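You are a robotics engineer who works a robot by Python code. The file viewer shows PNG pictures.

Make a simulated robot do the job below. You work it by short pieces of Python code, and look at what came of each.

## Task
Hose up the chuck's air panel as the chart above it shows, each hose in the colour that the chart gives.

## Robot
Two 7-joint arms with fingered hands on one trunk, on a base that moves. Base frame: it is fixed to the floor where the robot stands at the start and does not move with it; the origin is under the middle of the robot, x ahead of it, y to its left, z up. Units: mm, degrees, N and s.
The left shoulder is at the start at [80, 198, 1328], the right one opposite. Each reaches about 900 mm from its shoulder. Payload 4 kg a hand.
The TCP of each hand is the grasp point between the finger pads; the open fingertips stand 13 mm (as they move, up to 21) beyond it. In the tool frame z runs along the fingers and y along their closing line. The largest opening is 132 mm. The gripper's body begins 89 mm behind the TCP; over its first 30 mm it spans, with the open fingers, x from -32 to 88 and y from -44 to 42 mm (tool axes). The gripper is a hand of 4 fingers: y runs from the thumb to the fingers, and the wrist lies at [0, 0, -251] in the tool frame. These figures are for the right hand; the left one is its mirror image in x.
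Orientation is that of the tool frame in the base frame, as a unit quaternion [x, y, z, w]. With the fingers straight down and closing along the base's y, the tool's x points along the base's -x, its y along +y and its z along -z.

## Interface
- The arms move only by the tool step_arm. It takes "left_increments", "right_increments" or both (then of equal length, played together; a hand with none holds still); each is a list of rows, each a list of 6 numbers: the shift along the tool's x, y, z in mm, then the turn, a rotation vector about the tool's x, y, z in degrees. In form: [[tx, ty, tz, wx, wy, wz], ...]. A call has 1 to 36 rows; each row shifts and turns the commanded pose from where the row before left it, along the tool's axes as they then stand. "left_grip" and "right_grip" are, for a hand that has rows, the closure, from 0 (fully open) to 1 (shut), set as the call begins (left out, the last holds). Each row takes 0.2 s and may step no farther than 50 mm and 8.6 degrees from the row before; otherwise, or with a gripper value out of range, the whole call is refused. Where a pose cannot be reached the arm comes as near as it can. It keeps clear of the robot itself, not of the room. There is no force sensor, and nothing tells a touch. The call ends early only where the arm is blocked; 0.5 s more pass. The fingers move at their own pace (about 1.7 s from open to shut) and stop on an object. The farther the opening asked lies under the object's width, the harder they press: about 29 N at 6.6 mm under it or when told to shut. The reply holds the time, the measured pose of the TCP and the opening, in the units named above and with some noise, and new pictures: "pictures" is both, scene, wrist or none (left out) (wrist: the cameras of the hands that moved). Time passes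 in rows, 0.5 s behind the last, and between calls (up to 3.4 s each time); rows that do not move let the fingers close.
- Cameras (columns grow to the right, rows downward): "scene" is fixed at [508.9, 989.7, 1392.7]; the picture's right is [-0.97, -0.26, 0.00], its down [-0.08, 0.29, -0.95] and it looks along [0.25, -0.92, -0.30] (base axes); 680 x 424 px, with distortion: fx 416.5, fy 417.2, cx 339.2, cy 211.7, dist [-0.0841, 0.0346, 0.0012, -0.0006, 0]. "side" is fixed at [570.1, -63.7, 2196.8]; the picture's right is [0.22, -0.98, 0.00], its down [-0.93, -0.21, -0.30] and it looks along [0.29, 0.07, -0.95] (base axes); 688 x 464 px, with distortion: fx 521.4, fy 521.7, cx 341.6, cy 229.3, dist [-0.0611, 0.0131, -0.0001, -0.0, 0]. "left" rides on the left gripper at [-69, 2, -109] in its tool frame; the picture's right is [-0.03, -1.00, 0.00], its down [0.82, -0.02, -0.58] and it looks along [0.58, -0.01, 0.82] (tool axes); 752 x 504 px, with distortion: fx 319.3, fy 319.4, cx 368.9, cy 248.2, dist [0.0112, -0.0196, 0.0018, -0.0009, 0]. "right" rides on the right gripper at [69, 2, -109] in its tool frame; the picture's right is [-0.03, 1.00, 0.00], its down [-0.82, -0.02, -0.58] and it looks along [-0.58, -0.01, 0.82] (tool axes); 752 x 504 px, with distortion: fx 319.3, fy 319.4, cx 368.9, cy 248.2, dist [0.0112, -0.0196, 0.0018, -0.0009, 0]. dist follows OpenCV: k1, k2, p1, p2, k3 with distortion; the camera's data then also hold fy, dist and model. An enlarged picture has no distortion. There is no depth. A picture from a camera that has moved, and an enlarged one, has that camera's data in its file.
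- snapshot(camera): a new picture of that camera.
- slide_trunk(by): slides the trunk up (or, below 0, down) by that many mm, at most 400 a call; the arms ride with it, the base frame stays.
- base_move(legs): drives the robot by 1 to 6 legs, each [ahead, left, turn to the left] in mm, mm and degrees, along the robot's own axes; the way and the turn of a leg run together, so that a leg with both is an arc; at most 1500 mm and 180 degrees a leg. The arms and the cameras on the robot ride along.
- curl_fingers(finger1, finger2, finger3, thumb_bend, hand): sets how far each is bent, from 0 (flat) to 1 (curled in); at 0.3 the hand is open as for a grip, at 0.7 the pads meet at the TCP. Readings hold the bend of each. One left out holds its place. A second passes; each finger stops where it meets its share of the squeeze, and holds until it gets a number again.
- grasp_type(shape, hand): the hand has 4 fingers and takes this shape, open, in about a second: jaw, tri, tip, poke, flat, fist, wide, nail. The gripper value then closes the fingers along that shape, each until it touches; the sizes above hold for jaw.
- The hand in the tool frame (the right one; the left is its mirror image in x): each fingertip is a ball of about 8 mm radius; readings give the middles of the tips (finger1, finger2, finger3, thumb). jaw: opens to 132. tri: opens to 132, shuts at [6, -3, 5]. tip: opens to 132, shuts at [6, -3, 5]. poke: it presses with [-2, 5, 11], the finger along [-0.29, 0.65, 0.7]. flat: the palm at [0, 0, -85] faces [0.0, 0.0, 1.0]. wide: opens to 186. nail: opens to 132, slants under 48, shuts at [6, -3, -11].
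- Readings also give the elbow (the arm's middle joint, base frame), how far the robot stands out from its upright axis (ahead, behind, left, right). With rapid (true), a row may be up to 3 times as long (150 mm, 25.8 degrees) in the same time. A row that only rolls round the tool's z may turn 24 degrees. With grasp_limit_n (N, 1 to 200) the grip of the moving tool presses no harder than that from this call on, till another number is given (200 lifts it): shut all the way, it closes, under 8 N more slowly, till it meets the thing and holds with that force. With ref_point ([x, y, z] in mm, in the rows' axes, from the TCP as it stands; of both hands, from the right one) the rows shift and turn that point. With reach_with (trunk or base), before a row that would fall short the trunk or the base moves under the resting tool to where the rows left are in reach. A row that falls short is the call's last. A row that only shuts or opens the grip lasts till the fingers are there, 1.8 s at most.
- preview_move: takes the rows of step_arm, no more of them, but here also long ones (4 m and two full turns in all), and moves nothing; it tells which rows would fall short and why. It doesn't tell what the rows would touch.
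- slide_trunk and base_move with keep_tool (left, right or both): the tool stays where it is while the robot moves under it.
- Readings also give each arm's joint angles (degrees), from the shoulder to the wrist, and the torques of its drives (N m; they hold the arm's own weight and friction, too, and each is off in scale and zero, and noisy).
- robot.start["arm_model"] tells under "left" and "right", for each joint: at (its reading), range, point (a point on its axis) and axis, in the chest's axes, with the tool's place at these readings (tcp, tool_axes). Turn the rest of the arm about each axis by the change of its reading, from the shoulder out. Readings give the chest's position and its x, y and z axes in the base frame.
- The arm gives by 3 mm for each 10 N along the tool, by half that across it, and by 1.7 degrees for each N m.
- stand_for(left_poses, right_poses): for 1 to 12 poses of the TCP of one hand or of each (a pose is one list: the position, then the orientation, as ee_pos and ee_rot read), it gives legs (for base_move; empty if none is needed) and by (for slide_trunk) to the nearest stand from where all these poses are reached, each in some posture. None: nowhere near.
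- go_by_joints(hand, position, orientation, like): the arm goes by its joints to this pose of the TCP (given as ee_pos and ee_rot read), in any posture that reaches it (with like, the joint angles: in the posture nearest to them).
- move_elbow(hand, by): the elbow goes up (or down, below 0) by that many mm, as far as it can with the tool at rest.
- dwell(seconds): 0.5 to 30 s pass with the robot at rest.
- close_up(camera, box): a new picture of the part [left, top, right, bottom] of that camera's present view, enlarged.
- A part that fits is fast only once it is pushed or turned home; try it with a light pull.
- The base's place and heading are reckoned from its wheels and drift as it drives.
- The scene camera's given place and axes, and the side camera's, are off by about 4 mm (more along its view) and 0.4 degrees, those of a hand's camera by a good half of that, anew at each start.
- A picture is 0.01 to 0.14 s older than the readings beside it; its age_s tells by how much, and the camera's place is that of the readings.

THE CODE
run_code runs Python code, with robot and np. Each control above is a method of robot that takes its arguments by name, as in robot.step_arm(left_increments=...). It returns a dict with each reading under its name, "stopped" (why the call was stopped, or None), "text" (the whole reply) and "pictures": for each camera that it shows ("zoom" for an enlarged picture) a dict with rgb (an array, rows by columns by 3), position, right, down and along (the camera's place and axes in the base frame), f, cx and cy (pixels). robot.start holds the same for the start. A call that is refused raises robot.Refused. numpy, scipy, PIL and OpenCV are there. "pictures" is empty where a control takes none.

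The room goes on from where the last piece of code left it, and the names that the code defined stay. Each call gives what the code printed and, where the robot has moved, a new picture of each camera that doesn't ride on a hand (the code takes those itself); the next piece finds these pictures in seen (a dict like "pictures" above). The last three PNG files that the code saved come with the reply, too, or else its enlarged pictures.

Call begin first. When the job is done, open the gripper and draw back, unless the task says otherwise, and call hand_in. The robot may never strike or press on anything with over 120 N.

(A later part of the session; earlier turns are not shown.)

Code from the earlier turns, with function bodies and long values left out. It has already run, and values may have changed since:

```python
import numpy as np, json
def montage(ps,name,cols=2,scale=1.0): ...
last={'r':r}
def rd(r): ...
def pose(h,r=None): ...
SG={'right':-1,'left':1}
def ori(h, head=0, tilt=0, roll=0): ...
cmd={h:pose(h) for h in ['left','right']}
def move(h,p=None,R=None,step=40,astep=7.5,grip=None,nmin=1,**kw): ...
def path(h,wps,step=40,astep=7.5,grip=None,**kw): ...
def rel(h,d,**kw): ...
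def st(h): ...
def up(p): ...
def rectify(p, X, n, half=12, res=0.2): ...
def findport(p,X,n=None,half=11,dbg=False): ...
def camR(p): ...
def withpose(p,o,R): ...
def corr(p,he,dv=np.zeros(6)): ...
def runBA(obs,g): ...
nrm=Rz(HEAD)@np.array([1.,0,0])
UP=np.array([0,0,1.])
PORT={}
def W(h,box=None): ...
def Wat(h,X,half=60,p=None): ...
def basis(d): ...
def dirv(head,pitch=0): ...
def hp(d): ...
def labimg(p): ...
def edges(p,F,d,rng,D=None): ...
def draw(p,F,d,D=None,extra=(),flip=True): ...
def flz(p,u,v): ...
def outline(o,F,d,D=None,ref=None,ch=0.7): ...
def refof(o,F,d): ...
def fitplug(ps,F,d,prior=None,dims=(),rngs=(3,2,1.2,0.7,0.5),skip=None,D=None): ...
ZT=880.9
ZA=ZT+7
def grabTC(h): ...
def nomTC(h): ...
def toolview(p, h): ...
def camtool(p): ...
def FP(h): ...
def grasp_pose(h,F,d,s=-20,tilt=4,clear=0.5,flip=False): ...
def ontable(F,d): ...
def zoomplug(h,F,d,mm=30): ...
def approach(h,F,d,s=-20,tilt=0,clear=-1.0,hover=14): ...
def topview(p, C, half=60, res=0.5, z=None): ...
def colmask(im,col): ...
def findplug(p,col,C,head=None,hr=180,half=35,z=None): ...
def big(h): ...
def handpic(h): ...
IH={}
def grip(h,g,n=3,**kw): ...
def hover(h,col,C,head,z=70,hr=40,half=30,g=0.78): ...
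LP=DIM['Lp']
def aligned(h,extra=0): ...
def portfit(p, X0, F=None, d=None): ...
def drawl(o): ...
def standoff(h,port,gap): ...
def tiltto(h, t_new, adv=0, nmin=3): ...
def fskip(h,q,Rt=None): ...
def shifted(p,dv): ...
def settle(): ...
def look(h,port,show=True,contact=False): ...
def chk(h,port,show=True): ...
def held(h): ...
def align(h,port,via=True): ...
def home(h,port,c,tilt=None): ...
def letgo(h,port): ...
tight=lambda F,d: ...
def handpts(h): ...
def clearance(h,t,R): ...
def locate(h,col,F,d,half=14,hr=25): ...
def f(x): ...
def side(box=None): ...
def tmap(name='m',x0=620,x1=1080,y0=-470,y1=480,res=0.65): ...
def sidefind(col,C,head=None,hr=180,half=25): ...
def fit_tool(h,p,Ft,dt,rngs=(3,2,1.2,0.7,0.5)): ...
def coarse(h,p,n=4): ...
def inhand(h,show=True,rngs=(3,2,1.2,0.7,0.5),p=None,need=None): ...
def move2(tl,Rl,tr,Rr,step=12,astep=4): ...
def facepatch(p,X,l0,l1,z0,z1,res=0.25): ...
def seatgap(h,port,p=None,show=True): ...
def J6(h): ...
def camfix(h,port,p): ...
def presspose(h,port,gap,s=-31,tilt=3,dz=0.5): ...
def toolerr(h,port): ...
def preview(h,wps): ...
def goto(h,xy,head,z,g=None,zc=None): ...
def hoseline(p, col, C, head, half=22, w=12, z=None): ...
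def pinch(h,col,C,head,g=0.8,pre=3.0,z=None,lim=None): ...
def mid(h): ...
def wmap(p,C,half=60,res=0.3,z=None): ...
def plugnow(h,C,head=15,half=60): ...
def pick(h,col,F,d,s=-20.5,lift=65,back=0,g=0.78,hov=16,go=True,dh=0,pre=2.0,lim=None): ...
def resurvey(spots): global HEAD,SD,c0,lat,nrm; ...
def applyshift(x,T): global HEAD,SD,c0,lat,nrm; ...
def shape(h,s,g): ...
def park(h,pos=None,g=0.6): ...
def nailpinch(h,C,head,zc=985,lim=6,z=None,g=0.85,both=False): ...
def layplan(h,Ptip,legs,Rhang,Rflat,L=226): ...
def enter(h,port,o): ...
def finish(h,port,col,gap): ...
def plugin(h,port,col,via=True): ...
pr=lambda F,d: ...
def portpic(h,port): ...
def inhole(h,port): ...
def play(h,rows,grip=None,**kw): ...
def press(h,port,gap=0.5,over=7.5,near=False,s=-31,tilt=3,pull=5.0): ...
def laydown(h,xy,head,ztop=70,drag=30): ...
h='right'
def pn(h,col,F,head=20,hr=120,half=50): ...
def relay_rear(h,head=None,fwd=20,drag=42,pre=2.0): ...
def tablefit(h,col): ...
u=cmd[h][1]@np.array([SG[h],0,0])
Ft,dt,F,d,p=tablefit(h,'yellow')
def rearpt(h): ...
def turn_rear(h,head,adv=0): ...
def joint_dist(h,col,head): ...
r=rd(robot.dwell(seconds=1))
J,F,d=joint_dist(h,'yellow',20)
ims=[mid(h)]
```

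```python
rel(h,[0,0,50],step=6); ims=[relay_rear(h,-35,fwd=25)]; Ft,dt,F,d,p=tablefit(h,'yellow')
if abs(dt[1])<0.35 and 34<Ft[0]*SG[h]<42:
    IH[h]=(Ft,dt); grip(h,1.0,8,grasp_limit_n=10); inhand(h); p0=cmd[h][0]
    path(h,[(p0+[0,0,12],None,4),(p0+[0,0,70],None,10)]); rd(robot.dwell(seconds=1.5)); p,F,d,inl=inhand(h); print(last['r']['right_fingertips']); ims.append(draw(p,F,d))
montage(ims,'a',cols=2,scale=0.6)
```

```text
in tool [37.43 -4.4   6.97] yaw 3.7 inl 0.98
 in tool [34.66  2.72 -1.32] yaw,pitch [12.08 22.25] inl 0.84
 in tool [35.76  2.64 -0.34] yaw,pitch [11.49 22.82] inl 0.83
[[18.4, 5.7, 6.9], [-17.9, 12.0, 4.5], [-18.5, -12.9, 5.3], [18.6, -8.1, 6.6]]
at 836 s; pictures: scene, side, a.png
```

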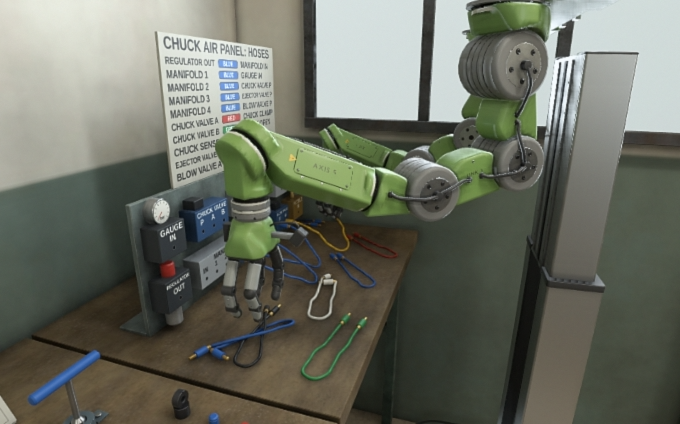

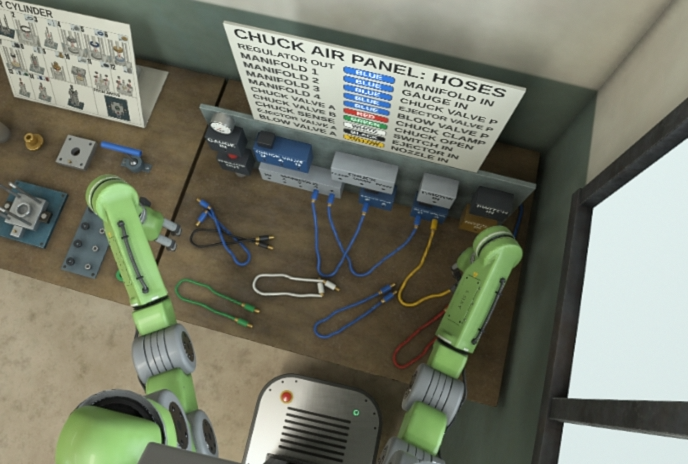

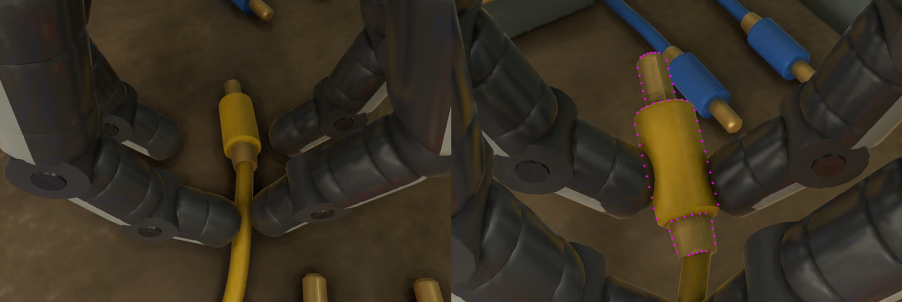

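```python
def reseat(h,col,pre=2.0,lift=70):
    p0,R=cmd[h]; tt,_=camtool(W(h)); ez=(p0-0.5*(tt+pose(h)[0]))[2]; zt=ZT+13-pre+ez
    path(h,[(np.r_[p0[:2],zt+10],None,12),(np.r_[p0[:2],zt+1.5],None,4)]); rd(robot.curl_fingers(finger2=0.62,finger3=0.62,hand=h)); move(h,np.r_[p0[:2],zt])
    Ft,dt,F,d,p=tablefit(h,col); IH[h]=(Ft,dt); return Ft,dt
def closelift(h,lift=70):
    grip(h,1.0,8,grasp_limit_n=10); inhand(h); p0=cmd[h][0]
    path(h,[(p0+[0,0,12],None,4),(p0+[0,0,lift],None,10)]); rd(robot.dwell(seconds=1.5)); p,F,d,inl=inhand(h); print(last['r'][h+'_fingertips']); return draw(p,F,d)
Ft,dt=reseat(h,'yellow'); ims=[mid(h)]
if abs(dt[1])<0.4: ims.append(closelift(h))
montage(ims,'a',cols=2,scale=0.6)
```

```text
in tool [35.12  0.28  5.24] yaw 8.3 inl 0.75
 in tool [35.93  2.41  0.34] yaw,pitch [ 9.68 19.22] inl 0.83
 in tool [37.23  2.21  1.64] yaw,pitch [ 8.94 20.02] inl 0.81
[[18.7, 3.6, 5.9], [-18.5, 12.1, 5.1], [-17.8, -13.5, 4.6], [18.3, -3.9, 4.7]]
at 846 s; pictures: scene, side, a.png
```

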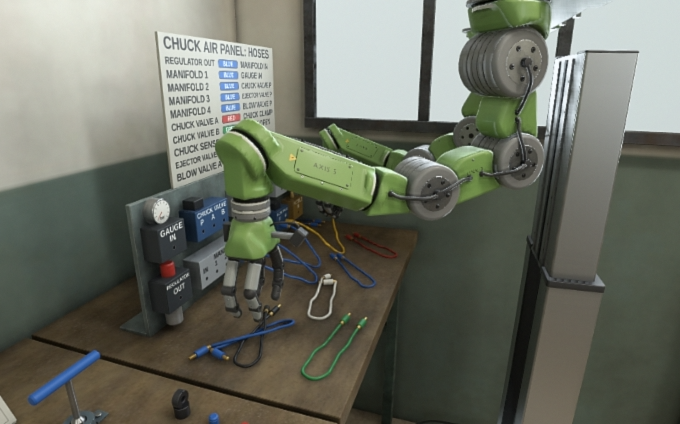

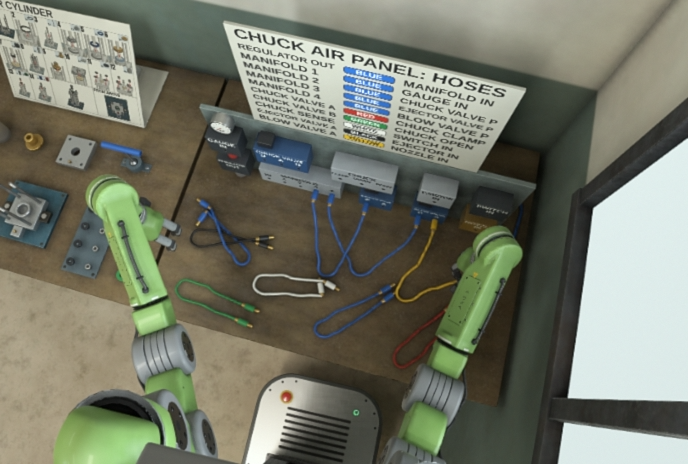

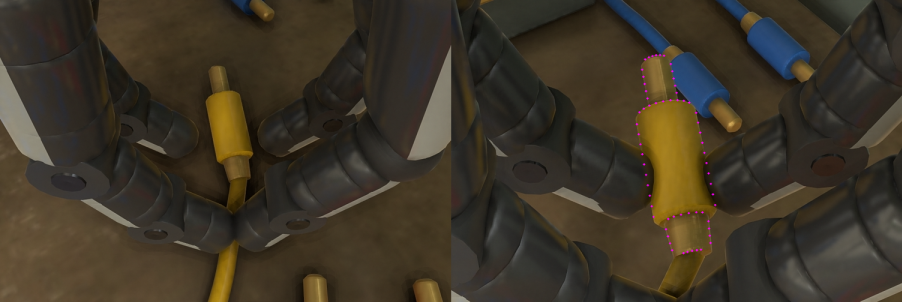

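```python
p0,R=cmd[h]; tt,_=camtool(W(h)); ez=(p0-0.5*(tt+pose(h)[0]))[2]; zt=ZT+13-2+ez
move(h,np.r_[p0[:2],zt+14],step=10); grip(h,0.92,1) if False else None
rd(robot.curl_fingers(finger1=0.62,thumb_bend=0.62,hand=h)); move(h,np.r_[p0[:2],zt+1.5],step=4); ims=[mid(h)]
grip(h,0.86,4,grasp_limit_n=200); move(h,np.r_[p0[:2],zt+0.5]); ims.append(mid(h)); Ft,dt,F,d,p=tablefit(h,'yellow'); IH[h]=(Ft,dt)
montage(ims,'a',cols=2,scale=0.6)
```

```text
in tool [37.03  0.6   2.95] yaw -8.9 inl 0.86
at 852 s; pictures: scene, side, a.png
```

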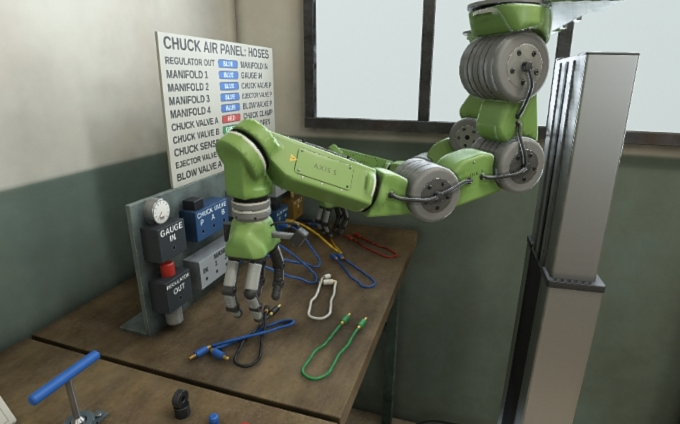

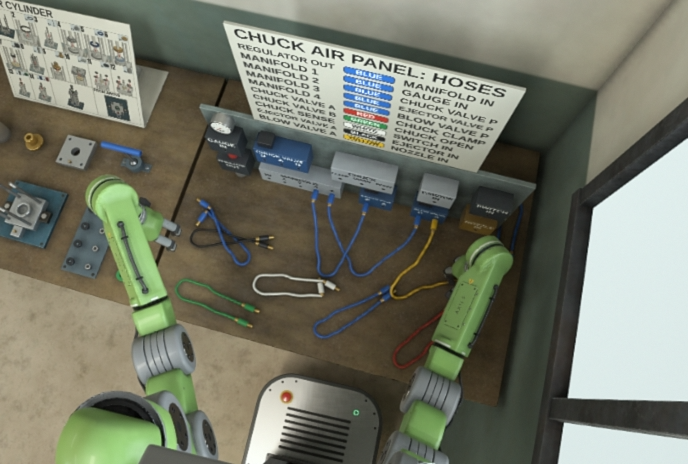

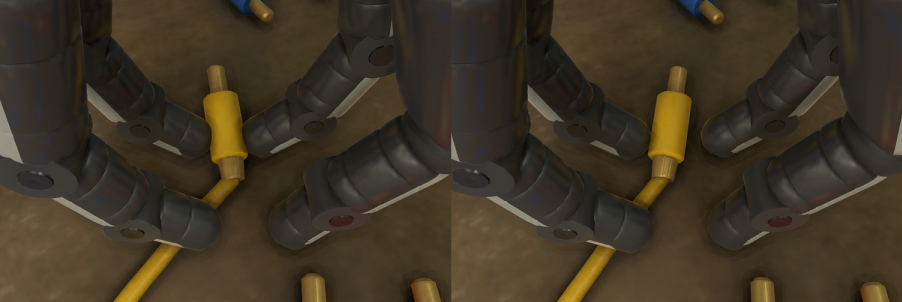

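```python
def turn_front(h,head,dz=0):
    c=cmd[h][0]+cmd[h][1]@FP(h); R=ori(h,head,0); return move(h,c+dz*UP-R@FP(h),R,step=4,astep=4)
rd(robot.curl_fingers(finger2=0.75,finger3=0.75,hand=h)); rel(h,[0,0,10],step=4); rd(robot.curl_fingers(finger1=0.6,thumb_bend=0.6,hand=h))
turn_front(h,-62); ims=[mid(h)]; rel(h,[0,0,-9],step=3); ims.append(mid(h)); montage(ims,'a',cols=2,scale=0.6)
```

```text
at 857 s; pictures: scene, side, a.png
```

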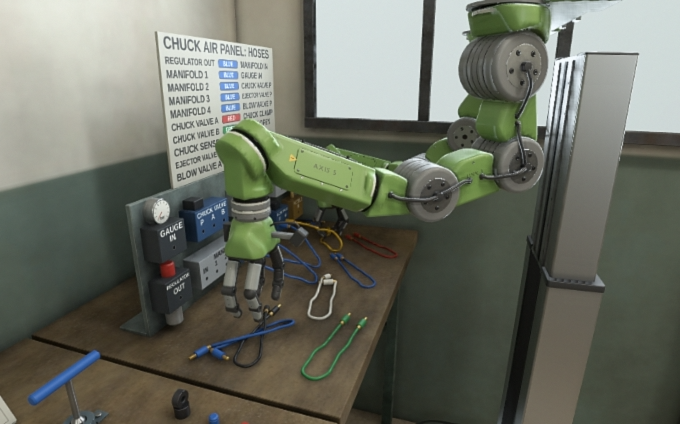

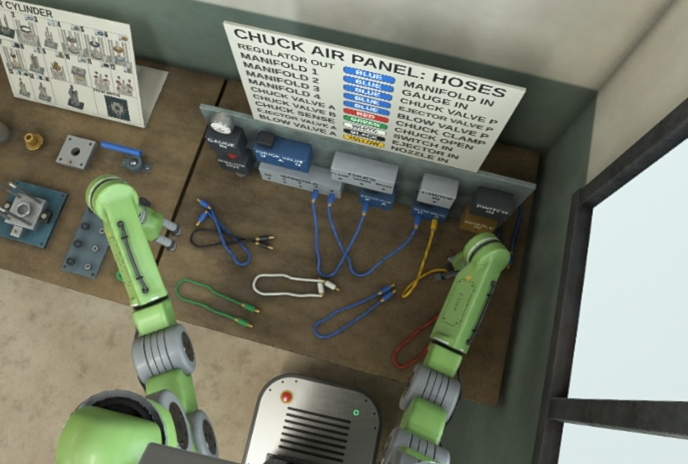

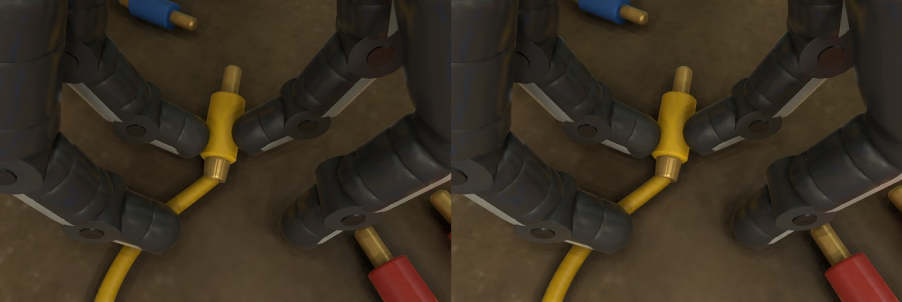

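```python
rel(h,[0,0,16],step=4); rd(robot.curl_fingers(finger1=0.4,thumb_bend=0.4,hand=h)); rd(robot.dwell(seconds=1)); ims=[up(W(h))]; print(last['r']['right_fingertips'])
montage(ims,'a',cols=1,scale=0.7)
```

```text
[[18.2, 56.9, 4.6], [-18.2, 6.9, 2.7], [-17.9, -4.9, 1.3], [18.0, -57.6, 4.9]]
at 860 s; pictures: scene, side, a.png
```

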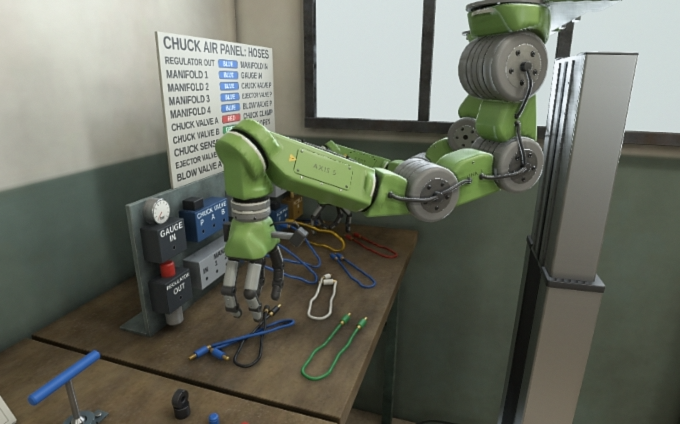

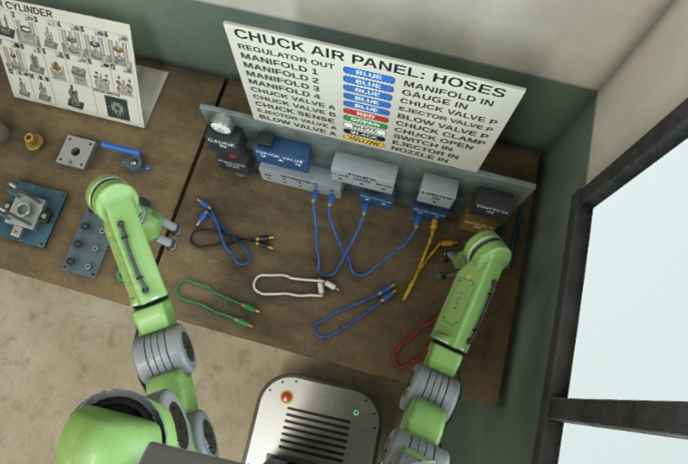

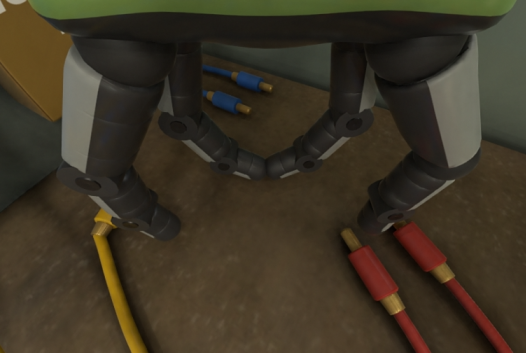

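```python
rel(h,[0,0,50],grip=0.5); move(h,[890,-255,1000],ori(h,-10)); p=W(h); F,d,sc=findplug(p,'yellow',[980,-255],-50,100,35); F,d,info=fitplug([p],F,d,ontable); print(F,hp(d)[0],sc,info['inl'])
montage([draw(p,F,d),wmap(p,[950,-250],75)],'a',cols=2,scale=0.8)
```

```text
[ 982.76 -266.81  888.04] -72.34283447229483 1.4433127798900758 0.86
at 863 s; pictures: scene, side, a.png
```

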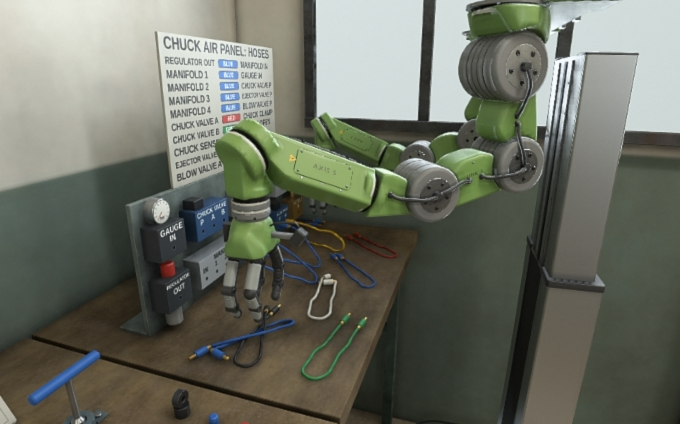

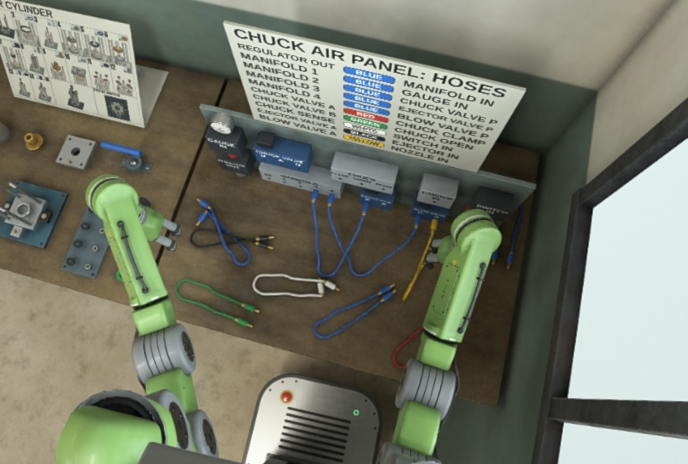

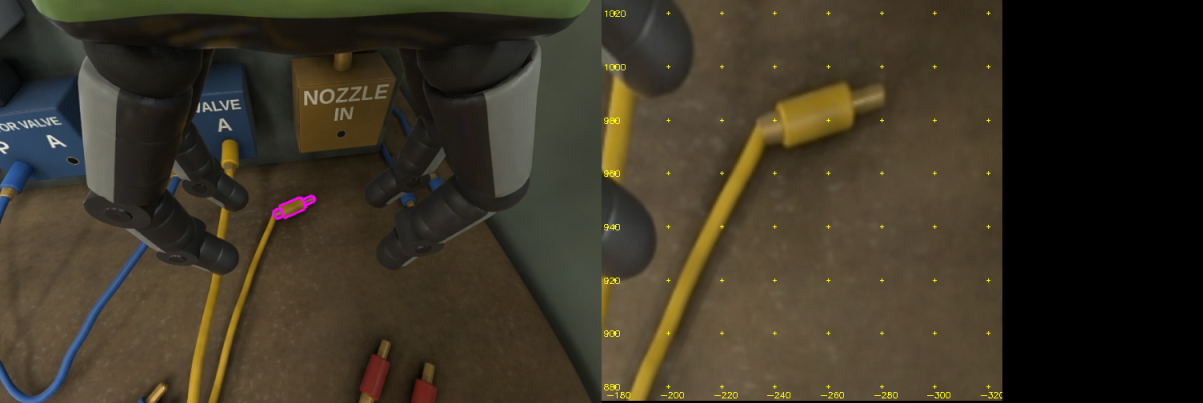

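```python
ims=nailpinch(h,[884,-190],-19,both=True,zc=1000,lim=8)
t=np.array(last['r']['right_fingertips'])
if t[1,1]-t[2,1]>13.5:
    r=move(h,[862,-225,ZT+25],ori(h,-35,0),step=6,astep=3); r=move(h,[878,-238,ZT+52],ori(h,-45,10),step=6,astep=3); rd(robot.dwell(seconds=1))
    r=path(h,[([891,-226,ZT+50],ori(h,-45,8),6),([888,-228,ZT+38],ori(h,-45,6),4),([865,-236,ZT+20],ori(h,-45,3),4),([846,-241,ZT-1],ori(h,-45,0),4)],astep=2)
    F,d,p=pn(h,'yellow',[945,-305]); ims.append(up(p))
    grip(h,0.93,4); grip(h,0.86,4,grasp_limit_n=200); F,d,p=pn(h,'yellow',F)
    r=move(h,[852,-218,ZT+0],ori(h,-45,0),step=3); grip(h,0.72,4); r=move(h,[856,-205,ZT+20],ori(h,-40,0),step=3); F,d,p=pn(h,'yellow',F)
    rel(h,[0,0,8],step=3); grip(h,0.55,5); grip(h,0.3,6); r=rel(h,[0,0,75],step=6)
    move(h,[890,-300,1000],ori(h,0)); shape(h,'jaw',0.5); F,d,p=pn(h,'yellow',F); ims.append(draw(p,F,d))
montage(ims[1:],'a',cols=3,scale=0.6)
```

```text
pinch gaps front 16.6 rear 16.0
plug [ 952.22 -300.3 ] 12 1.57
plug [ 974.69 -310.69] 28 1.44
plug [ 995.57 -278.41] 24 1.52
plug [ 994.57 -275.32] 16 1.51
at 906 s; pictures: scene, side, a.png
```

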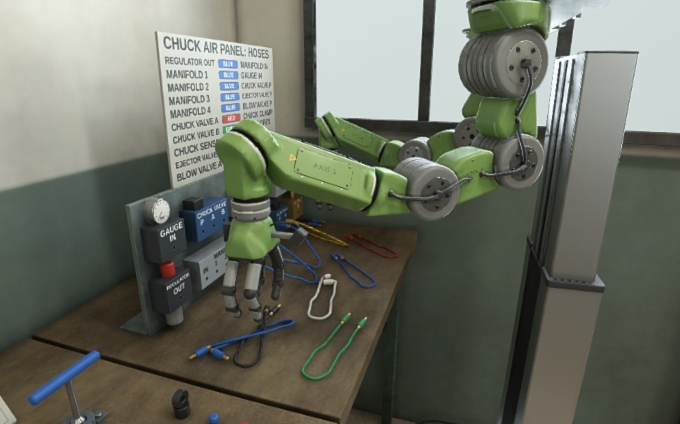

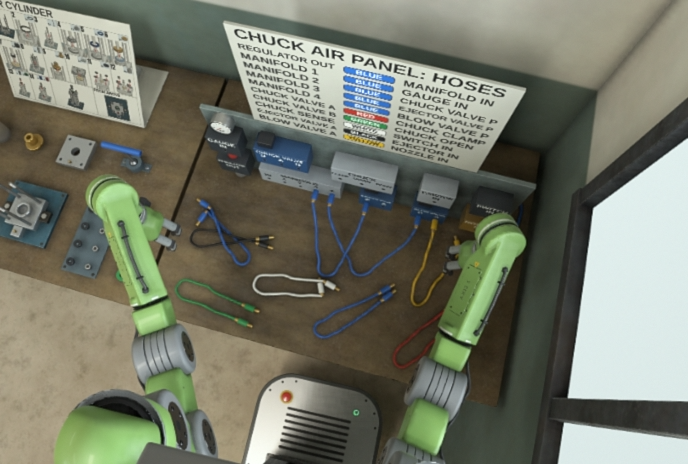

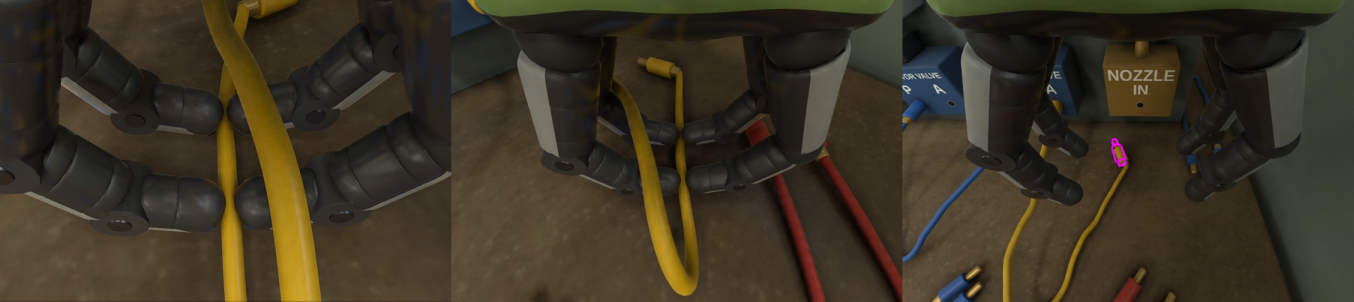

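```python
RP=lambda h:np.array([-18.*SG[h],0,5])
def hosedir(p,col,J,guess,r0=8,r1=26):
    im,s=topview(p,J,32,0.5,ZA-1); M=colmask(im,col); i,j=np.nonzero(M); Q=np.c_[-s[i],-s[j]]; r_=np.hypot(*Q.T); a=np.degrees(np.arctan2(-Q[:,1],-Q[:,0]))
    da=(a-guess+180)%360-180; k=(r_>r0)&(r_<r1)&(abs(da)<35)
    return (guess+np.median(da[k]),int(k.sum())) if k.sum()>40 else (guess,0)
def rearpick(h,col,F,d,hh,head=None,tilt=20,dist=21.0,pre=1.5,front=0.56,rear=0.62,zc=None):
    head=hh if head is None else head; R=ori(h,head,tilt)
    def tp(J,hh): return np.r_[(J-dist*dirv(hh))[:2],ZT+8-pre]-R@RP(h)
    t=tp(F-34*d,hh); cl=clearance(h,t,R); print(' clearance %.1f'%cl)
    if cl<1: raise RuntimeError('too near')
    bk=max(0,10-cl)*nrm
    move(h,np.r_[(t-bk)[:2],max(cmd[h][0][2],t[2]+25)],R,step=25); rd(robot.curl_fingers(finger1=rear,thumb_bend=rear,finger2=front,finger3=front,hand=h)); move(h,t-bk+[0,0,22],step=20); settle()
    p,F,d,inl=locate(h,col,F,d); tt,_=camtool(p); J=F-34*d; hh,n=hosedir(W(h),col,J,hh); print(' plug',F,'%.0f'%hp(d)[0],inl,'hose %.0f'%hh,n)
    if inl<0.5: montage([draw(p,F,d)],'a',cols=1); raise RuntimeError('poor plug fit')
    t=tp(J,hh); t[2]+=np.clip(F[2]-ZA,-1,1)
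    path(h,[(cmd[h][0]+np.r_[(t-tt)[:2],0],None),(cmd[h][0]+t-tt,None,6)]); ims=[mid(h)]
    rd(robot.curl_fingers(finger1=0.75,thumb_bend=0.75,hand=h)); r=rd(robot.dwell(seconds=0.8)); rel(h,[0,0,10],step=4); ims.append(mid(h)); t=np.array(last['r'][h+'_fingertips']); print(' rear gap %.1f'%(t[0,1]-t[3,1]),t[[0,3]].ravel())
    return ims
F,d,info=fitplug([p],F,d,ontable); print(F,hp(d)[0],info['inl'])
ims=rearpick(h,'yellow',F,d,-30,head=-18); montage(ims,'a',cols=2,scale=0.6)
```

```text
[ 990.96 -277.5   888.5 ] 22.349731961855547 0.81
 clearance 18.3
 plug [ 990.67 -277.4   887.26] 22 0.95 hose -32 371
 rear gap 17.9 [17.9 10.8  5.4 18.5 -7.1  5.8]
at 915 s; pictures: scene, side, a.png
```

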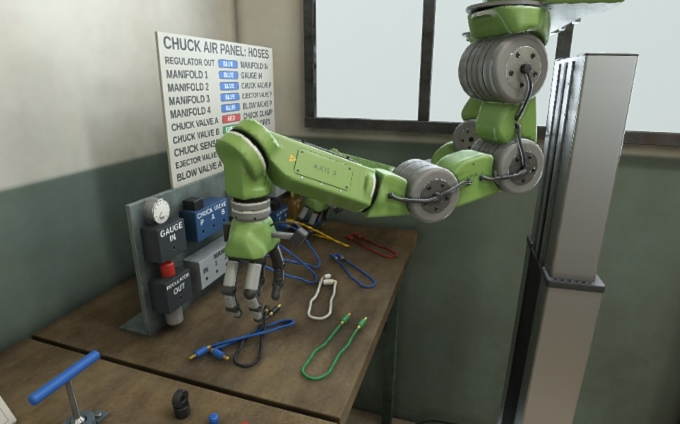

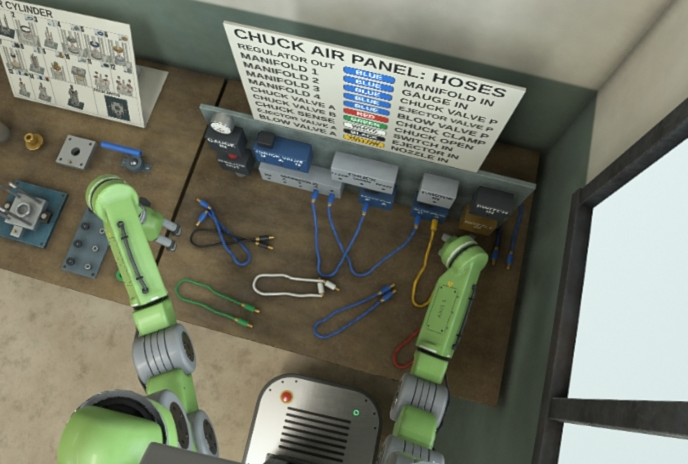

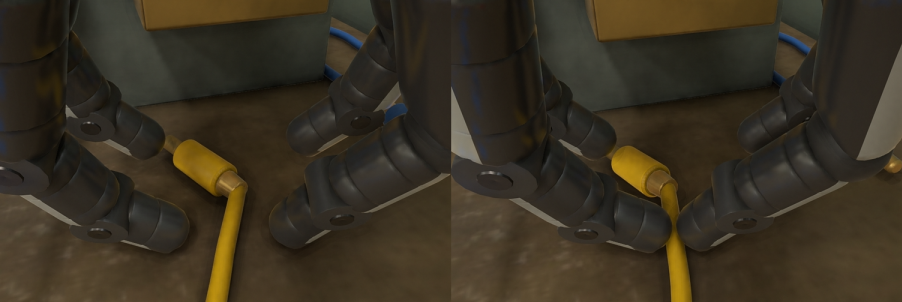

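```python
def frontclose(h,col,lift=70):
    Ft,dt,F,d,p=tablefit(h,col); IH[h]=(Ft,dt)
    if abs(dt[1])>0.4 or not 33<Ft[0]*SG[h]<42: montage([mid(h)],'a',cols=1); raise RuntimeError('plug not between the front fingers')
    rd(robot.curl_fingers(finger2=0.75,finger3=0.75,hand=h)); rd(robot.dwell(seconds=0.8)); inhand(h); p0=cmd[h][0]
    path(h,[(p0+[0,0,12],None,4),(p0+[0,0,lift],None,10)]); rd(robot.dwell(seconds=1.5)); p,F,d,inl=inhand(h); print(last['r'][h+'_fingertips']); return draw(p,F,d)
path(h,[(cmd[h][0]+[-30,-5,15],ori(h,-20,14),6),([915,-300,960],ori(h,-25,0),8)],astep=3)
ims=[relay_rear(h,-25,fwd=20)]; ims.append(frontclose(h,'yellow')); montage(ims,'a',cols=2,scale=0.6)
```

```text
in tool [35.7   5.9   7.31] yaw 5.9 inl 0.97
 in tool [36.05 -2.12  8.27] yaw,pitch [-8.59  2.92] inl 0.69
 in tool [36.68 -2.17  9.45] yaw,pitch [-8.92  2.44] inl 0.69
[[17.5, 14.3, 8.2], [-18.8, 11.1, 2.7], [-18.6, -11.1, 3.2], [17.9, -1.4, 8.3]]
at 930 s; pictures: scene, side, a.png
```

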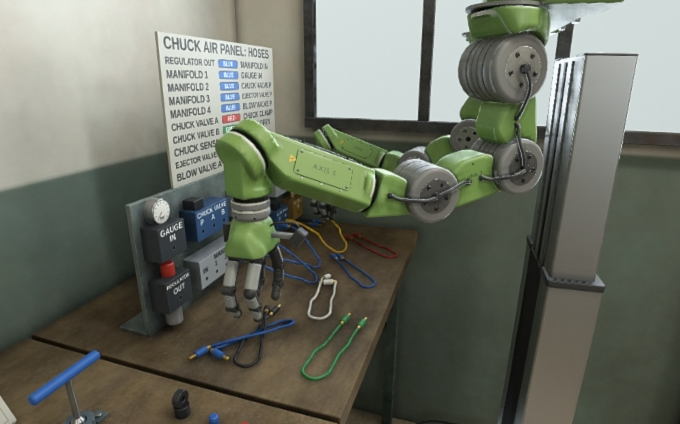

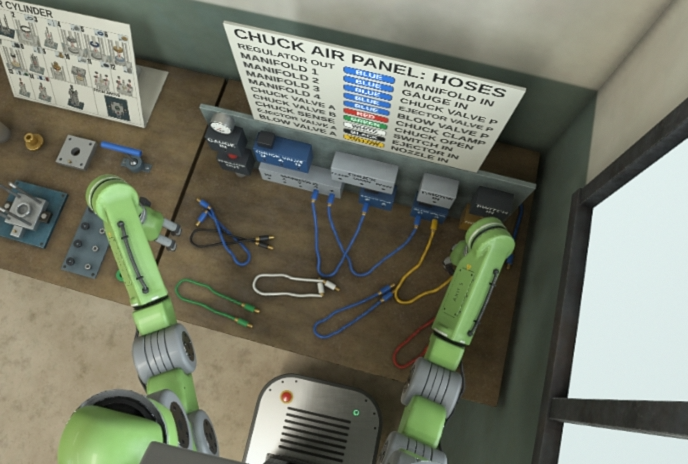

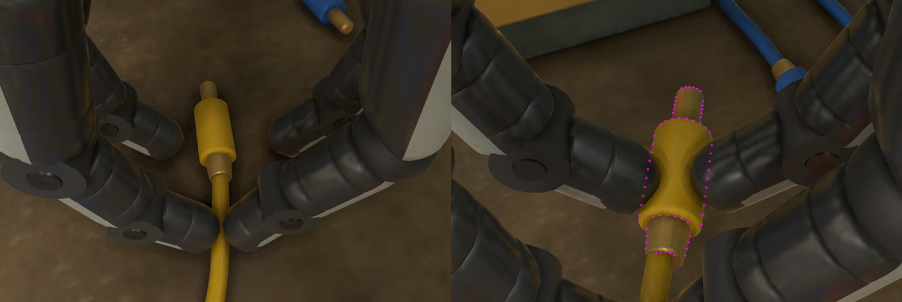

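```python
def lowport(port): return (PORT[port][2]<1000 and port!='M3')
def standoff(h,port,gap):
    R,x=aligned(h); Ft,dt=IH[h]
    ex=np.clip((2.0 if lowport(port) else -1.0)-x[1],0,4.0); R=ori(h,x[0],x[1]+ex)
    return PORT[port]-gap*nrm-R@(Ft+LP*dt),R
def plugin(h,port,col,via=True):
    o=align(h,port,via); ok,c,ims=enter(h,port,o)
    if not ok: montage(ims,'a',cols=4,scale=0.7); raise RuntimeError('did not enter')
    t0=hp(cmd[h][1]@np.array([SG[h],0,0]))[1]; low=lowport(port) or port=='GAUGE'
    t1=np.clip(4.5,t0,t0+2.5) if low else t0
    gmin=max(1.0,47.5-abs(IH[h][0][0])-113*np.sin(np.radians(t1))) if low else 1.0
    tiltto(h,t1,max(0,c['gap']-c['give']-gmin),nmin=5); settle(); c=chk(h,port)
    rel(h,-max(0,c['give']-0.5)*nrm,nmin=2); grip(h,0.81,4,grasp_limit_n=200)
    gap=inhole(h,port)['gap']; print(' gap at regrip %.1f'%gap)
    if gap>9.5: montage(ims+[mid(h)],'a',cols=4,scale=0.7); raise RuntimeError('not far enough in')
    return ims+[finish(h,port,col,gap)]
ims=plugin(h,'NOZ','yellow'); montage(ims,'a',cols=len(ims),scale=0.6); park(h); tmap(res=0.8)
```

```text
in tool [30.97 -1.47  1.46] yaw,pitch [-13.     2.88] inl 0.44
Traceback (most recent call last):
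  File "code103", line 17, in <module>
    ims=plugin(h,'NOZ','yellow'); montage(ims,'a',cols=len(ims),scale=0.6); park(h); tmap(res=0.8)
  File "code103", line 7, in plugin
    o=align(h,port,via); ok,c,ims=enter(h,port,o)
  File "code33", line 35, in align
    if not held(h): raise RuntimeError('plug lost')
                    ^^^^^^^^^^^^^^^^^^^^^^^^^^^^^^^
RuntimeError: plug lost
at 932 s; pictures: scene, side, 1187_zoom.png
```

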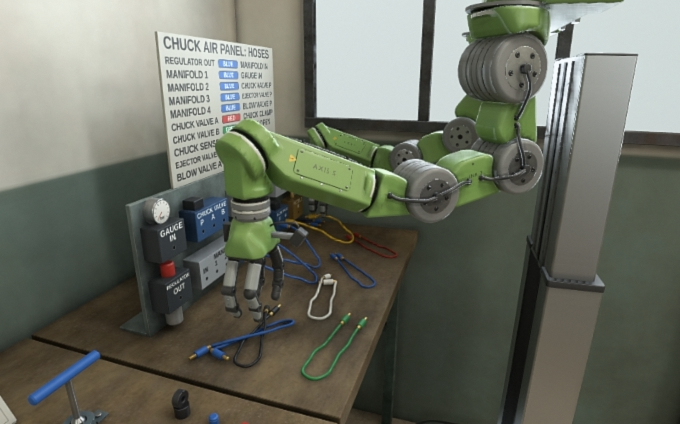

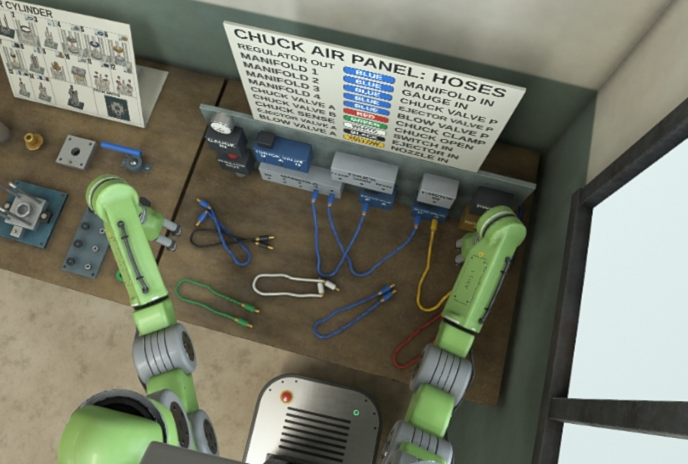

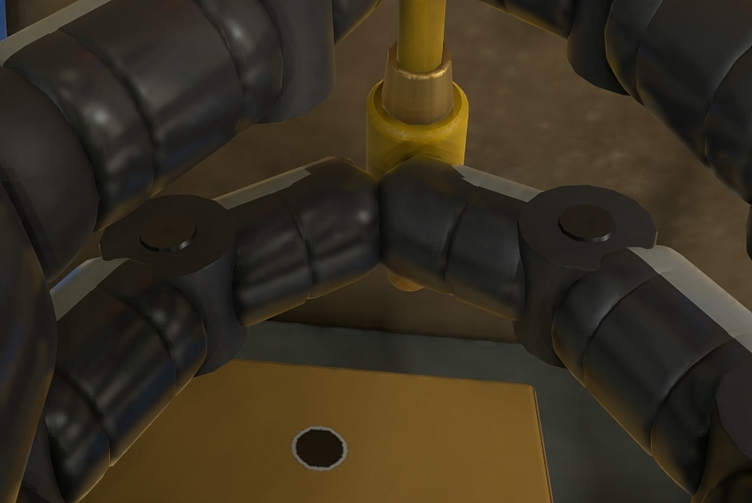

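```python
def front_down(h,tilt=-4.5,pre=1.0):
    # lean back about the rear tips until the front tips stand on the table
    p0,R=cmd[h]; hd=hp(R@np.array([SG[h],0,0]))[0]; R1=ori(h,hd,tilt); c=p0+R@RP(h)
    move(h,c-R1@RP(h),R1,nmin=2,astep=2)
move(h,[915,-300,965],ori(h,-35,0),step=8,astep=4)
ims=[relay_rear(h,-35,fwd=22)]; front_down(h); st(h); ims.append(frontclose(h,'yellow')); 
for i in range(2): rd(robot.dwell(seconds=4)); inhand(h)
montage(ims,'a',cols=2,scale=0.6)
```

```text
right pos [ 902.3 -285.7  895.5] err [3.41 3.02 7.44] rot err [-0.05 -0.28  0.3 ] w 0.1 q [11.8, 17.6, 23.1, 55.0, 138.8, 123.5, 70.3] elbow [614.2, -235.7, 1150.1]
 in tool [33.58 10.06  3.37] yaw 3.2 inl 0.72
 in tool [27.5   1.96  6.15] yaw,pitch [-6.86 -6.91] inl 0.34
 in tool [30.55  0.4  10.  ] yaw,pitch [-10.44  -5.87] inl 0.38
[[18.4, 17.7, 9.0], [-18.0, 13.6, 5.1], [-18.5, -12.0, 3.8], [18.1, 2.6, 8.5]]
 in tool [30.16  0.34  9.53] yaw,pitch [-10.66  -6.12] inl 0.36
 in tool [30.37  0.37  9.8 ] yaw,pitch [-10.63  -6.02] inl 0.38
at 956 s; pictures: scene, side, a.png
```

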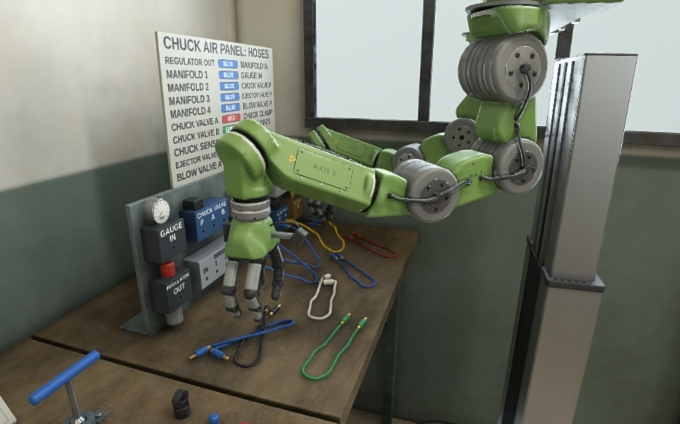

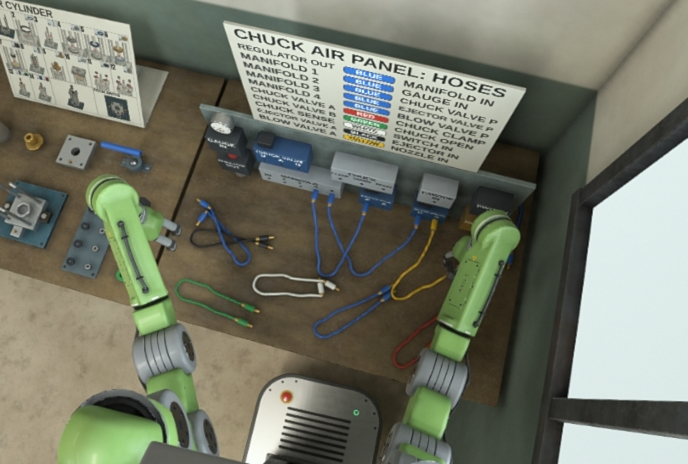

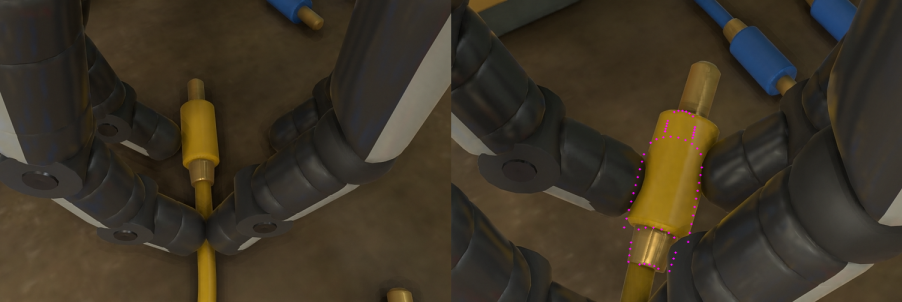

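```python
import inspect
r=robot.snapshot(camera='right')
from PIL import Image
Image.fromarray(r['pictures']['right']['rgb']).save('r.png')
r=robot.snapshot(camera='scene')
Image.fromarray(r['pictures']['scene']['rgb']).save('s.png')
r=robot.snapshot(camera='side')
Image.fromarray(r['pictures']['side']['rgb']).save('t.png')
```

```text
save (p, name)
cu (cam, box, name)
ray (p, uv)
proj (p, X)
tri (*obs)
onplane (p, uv, n=(0, 0, 1), c=0)
snap (cam, name=None)
brief (r, h)
montage (ps, name, cols=2, scale=1.0)
cuq (cam, box)
plen (p, pts, z=890)
fk (h, q, full=False)
rd (r)
pose (h, r=None)
Rz (a)
Ry (a)
Rx (a)
ori (h, head=0, tilt=0, roll=0)
rows_to (p0, Ra, p1, Rb, step=40, astep=7.5, nmin=1)
sync (h)
play (h, rows, grip=None, **kw)
move (h, p=None, R=None, step=40, astep=7.5, grip=None, nmin=1, **kw)
path (h, wps, step=40, astep=7.5, grip=None, **kw)
rel (h, d, **kw)
st (h)
ik (h, p, R, q0, chest)
snapr (h, name=None)
up (p)
fl (u, v)
sv (h)
gs (name, vi, uv)
rectify (p, X, n, half=12, res=0.2)
findport (p, X, n=None, half=11, dbg=False)
camR (p)
withpose (p, o, R)
corr (p, he, dv=array([0., 0., 0., 0., 0., 0.]))
runBA (obs, g)
W (h, box=None)
Wat (h, X, half=60, p=None)
basis (d)
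dirv (head, pitch=0)
hp (d)
outline (o, F, d, D=None, ref=None, ch=0.7)
labimg (p)
edges (p, F, d, rng, D=None)
fitplug (ps, F, d, prior=None, dims=(), rngs=(3, 2, 1.2, 0.7, 0.5), skip=None, D=None)
draw (p, F, d, D=None, extra=(), flip=True)
flz (p, u, v)
refof (o, F, d)
pr (F, d)
grabTC (h)
nomTC (h)
toolview (p, h)
camtool (p)
FP (h)
grasp_pose (h, F, d, s=-20, tilt=4, clear=0.5, flip=False)
ontable (F, d)
zoomplug (h, F, d, mm=30)
fskip (h, q, Rt=None)
inhand (h, show=True, rngs=(3, 2, 1.2, 0.7, 0.5), p=None, need=None)
approach (h, F, d, s=-20, tilt=0, clear=-1.0, hover=14)
topview (p, C, half=60, res=0.5, z=None)
colmask (im, col)
findplug (p, col, C, head=None, hr=180, half=35, z=None)
big (h)
fit_tool (h, p, Ft, dt, rngs=(3, 2, 1.2, 0.7, 0.5))
handpic (h)
grip (h, g, n=3, **kw)
hover (h, col, C, head, z=70, hr=40, half=30, g=0.78)
pick (h, col, F, d, s=-20.5, lift=65, back=0, g=0.78, hov=16, go=True, dh=0, pre=2.0, lim=None)
aligned (h, extra=0)
portfit (p, X0, F=None, d=None)
look (h, port, show=True, contact=False)
drawl (o)
standoff (h, port, gap)
chk (h, port, show=True)
tiltto (h, t_new, adv=0, nmin=3)
_fskip (h, q, Rt=None)
shifted (p, dv)
settle ()
held (h)
align (h, port, via=True)
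enter (h, port, o)
home (h, port, c, tilt=None)
letgo (h, port)
tight (F, d)
handpts (h)
clearance (h, t, R)
locate (h, col, F, d, half=14, hr=25)
park (h, pos=None, g=0.6)
f (x)
side (box=None)
tmap (name='m', x0=620, x1=1080, y0=-470, y1=480, res=0.65)
sidefind (col, C, head=None, hr=180, half=25)
coarse (h, p, n=4)
move2 (tl, Rl, tr, Rr, step=12, astep=4)
facepatch (p, X, l0, l1, z0, z1, res=0.25)
seatgap (h, port, p=None, show=True)
J6 (h)
camfix (h, port, p)
presspose (h, port, gap, s=-31, tilt=3, dz=0.5)
toolerr (h, port)
press (h, port, gap=0.5, over=7.5, near=False, s=-31, tilt=3, pull=5.0)
preview (h, wps)
goto (h, xy, head, z, g=None, zc=None)
hoseline (p, col, C, head, half=22, w=12, z=None)
pinch (h, col, C, head, g=0.8, pre=3.0, z=None, lim=None)
mid (h)
wmap (p, C, half=60, res=0.3, z=None)
plugnow (h, C, head=15, half=60)
resurvey (spots)
T (X, x)
applyshift (x, T)
shape (h, s, g)
nailpinch (h, C, head, zc=985, lim=6, z=None, g=0.85, both=False)
layplan (h, Ptip, legs, Rhang, Rflat, L=226)
finish (h, port, col, gap)
portpic (h, port)
inhole (h, port)
laydown (h, xy, head, ztop=70, drag=30)
pn (h, col, F, head=20, hr=120, half=50)
relay_rear (h, head=None, fwd=20, drag=42, pre=2.0)
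tablefit (h, col)
rearpt (h)
turn_rear (h, head, adv=0)
joint_dist (h, col, head)
reseat (h, col, pre=2.0, lift=70)
closelift (h, lift=70)
turn_front (h, head, dz=0)
RP (h)
hosedir (p, col, J, guess, r0=8, r1=26)
rearpick (h, col, F, d, hh, head=None, tilt=20, dist=21.0, pre=1.5, front=0.56, rear=0.62, zc=None)
frontclose (h, col, lift=70)
lowport (port)
front_down (h, tilt=-4.5, pre=1.0)
at 956 s; pictures: r.png, s.png, t.png
```

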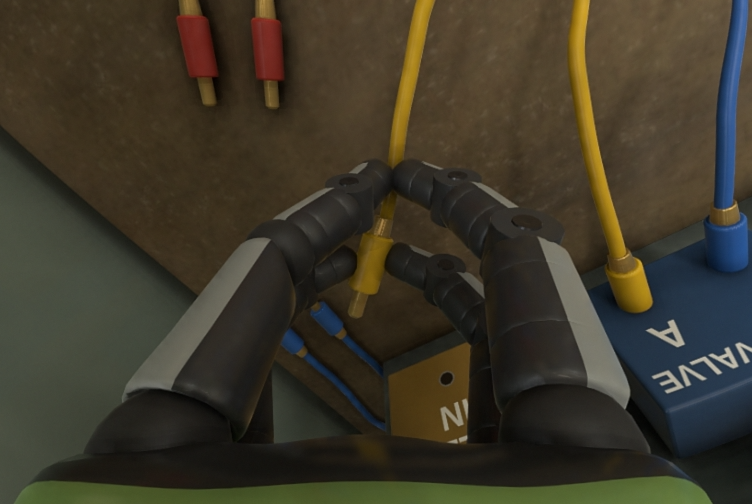

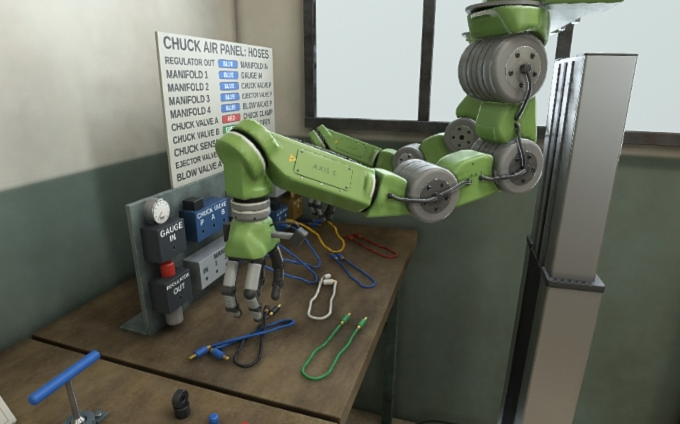

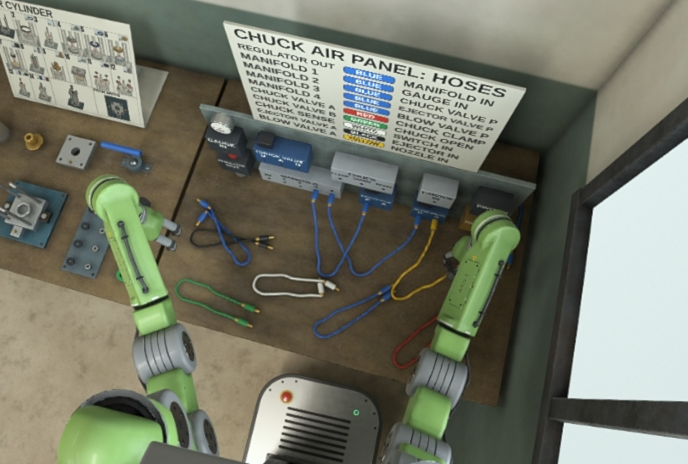

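```python
h='right'
p=handpic(h); tt,Rt=camtool(p)
def fit_wide(h,p,Ft,dt,rngs=(3,2,1.2,0.7,0.5)):
    tt,Rt=camtool(p)
    def pr(F,d):
        a,b=Rt.T@(F-tt),Rt.T@d; m=a-14*b
        return [(m[0]*SG[h]-19)/10,(m[1])/8,(m[2]-6)/4,b[1]/0.4,b[2]/0.4]
    F,d,info=fitplug([p],tt+Rt@Ft,Rt@dt,pr,skip=fskip(h,None),rngs=rngs)
    return Rt.T@(F-tt),Rt.T@d,F,d,info['inl']
res=[]
for x in (26,30,34):
  for y in (-1,2,5):
    for pit in (0,12,24):
        yaw=10
        for sg in (1,-1):
            dt=np.array([SG[h]*np.cos(np.radians(pit)),sg*np.sin(np.radians(yaw)),-np.sin(np.radians(pit))]); dt/=np.linalg.norm(dt)
            if sg==-1 and y!=-1: continue
            b=fit_wide(h,p,np.array([SG[h]*x,y,4.]),dt); res.append(b)
res.sort(key=lambda b:-b[4])
for b in res[:5]: print(b[0],np.degrees([np.arcsin(b[1][1]),-np.arcsin(b[1][2])]),b[4])
montage([draw(p,res[0][2],res[0][3]),up(p)],'a',cols=2)
print(last['r'][h+'_fingertips'])
```

```text
[-31.71  -3.42  -0.91] [-18.16  24.35] 0.77
[-31.76  -3.42  -0.88] [-18.17  24.51] 0.75
[-31.74  -3.41  -0.89] [-18.17  24.33] 0.75
[-31.74  -3.41  -0.89] [-18.17  24.44] 0.75
[-21.64   0.14   0.32] [ 4.46 -6.57] 0.44
[[18.4, 17.7, 9.0], [-18.0, 13.6, 5.1], [-18.5, -12.0, 3.8], [18.1, 2.6, 8.5]]
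at 956 s; pictures: a.png
```

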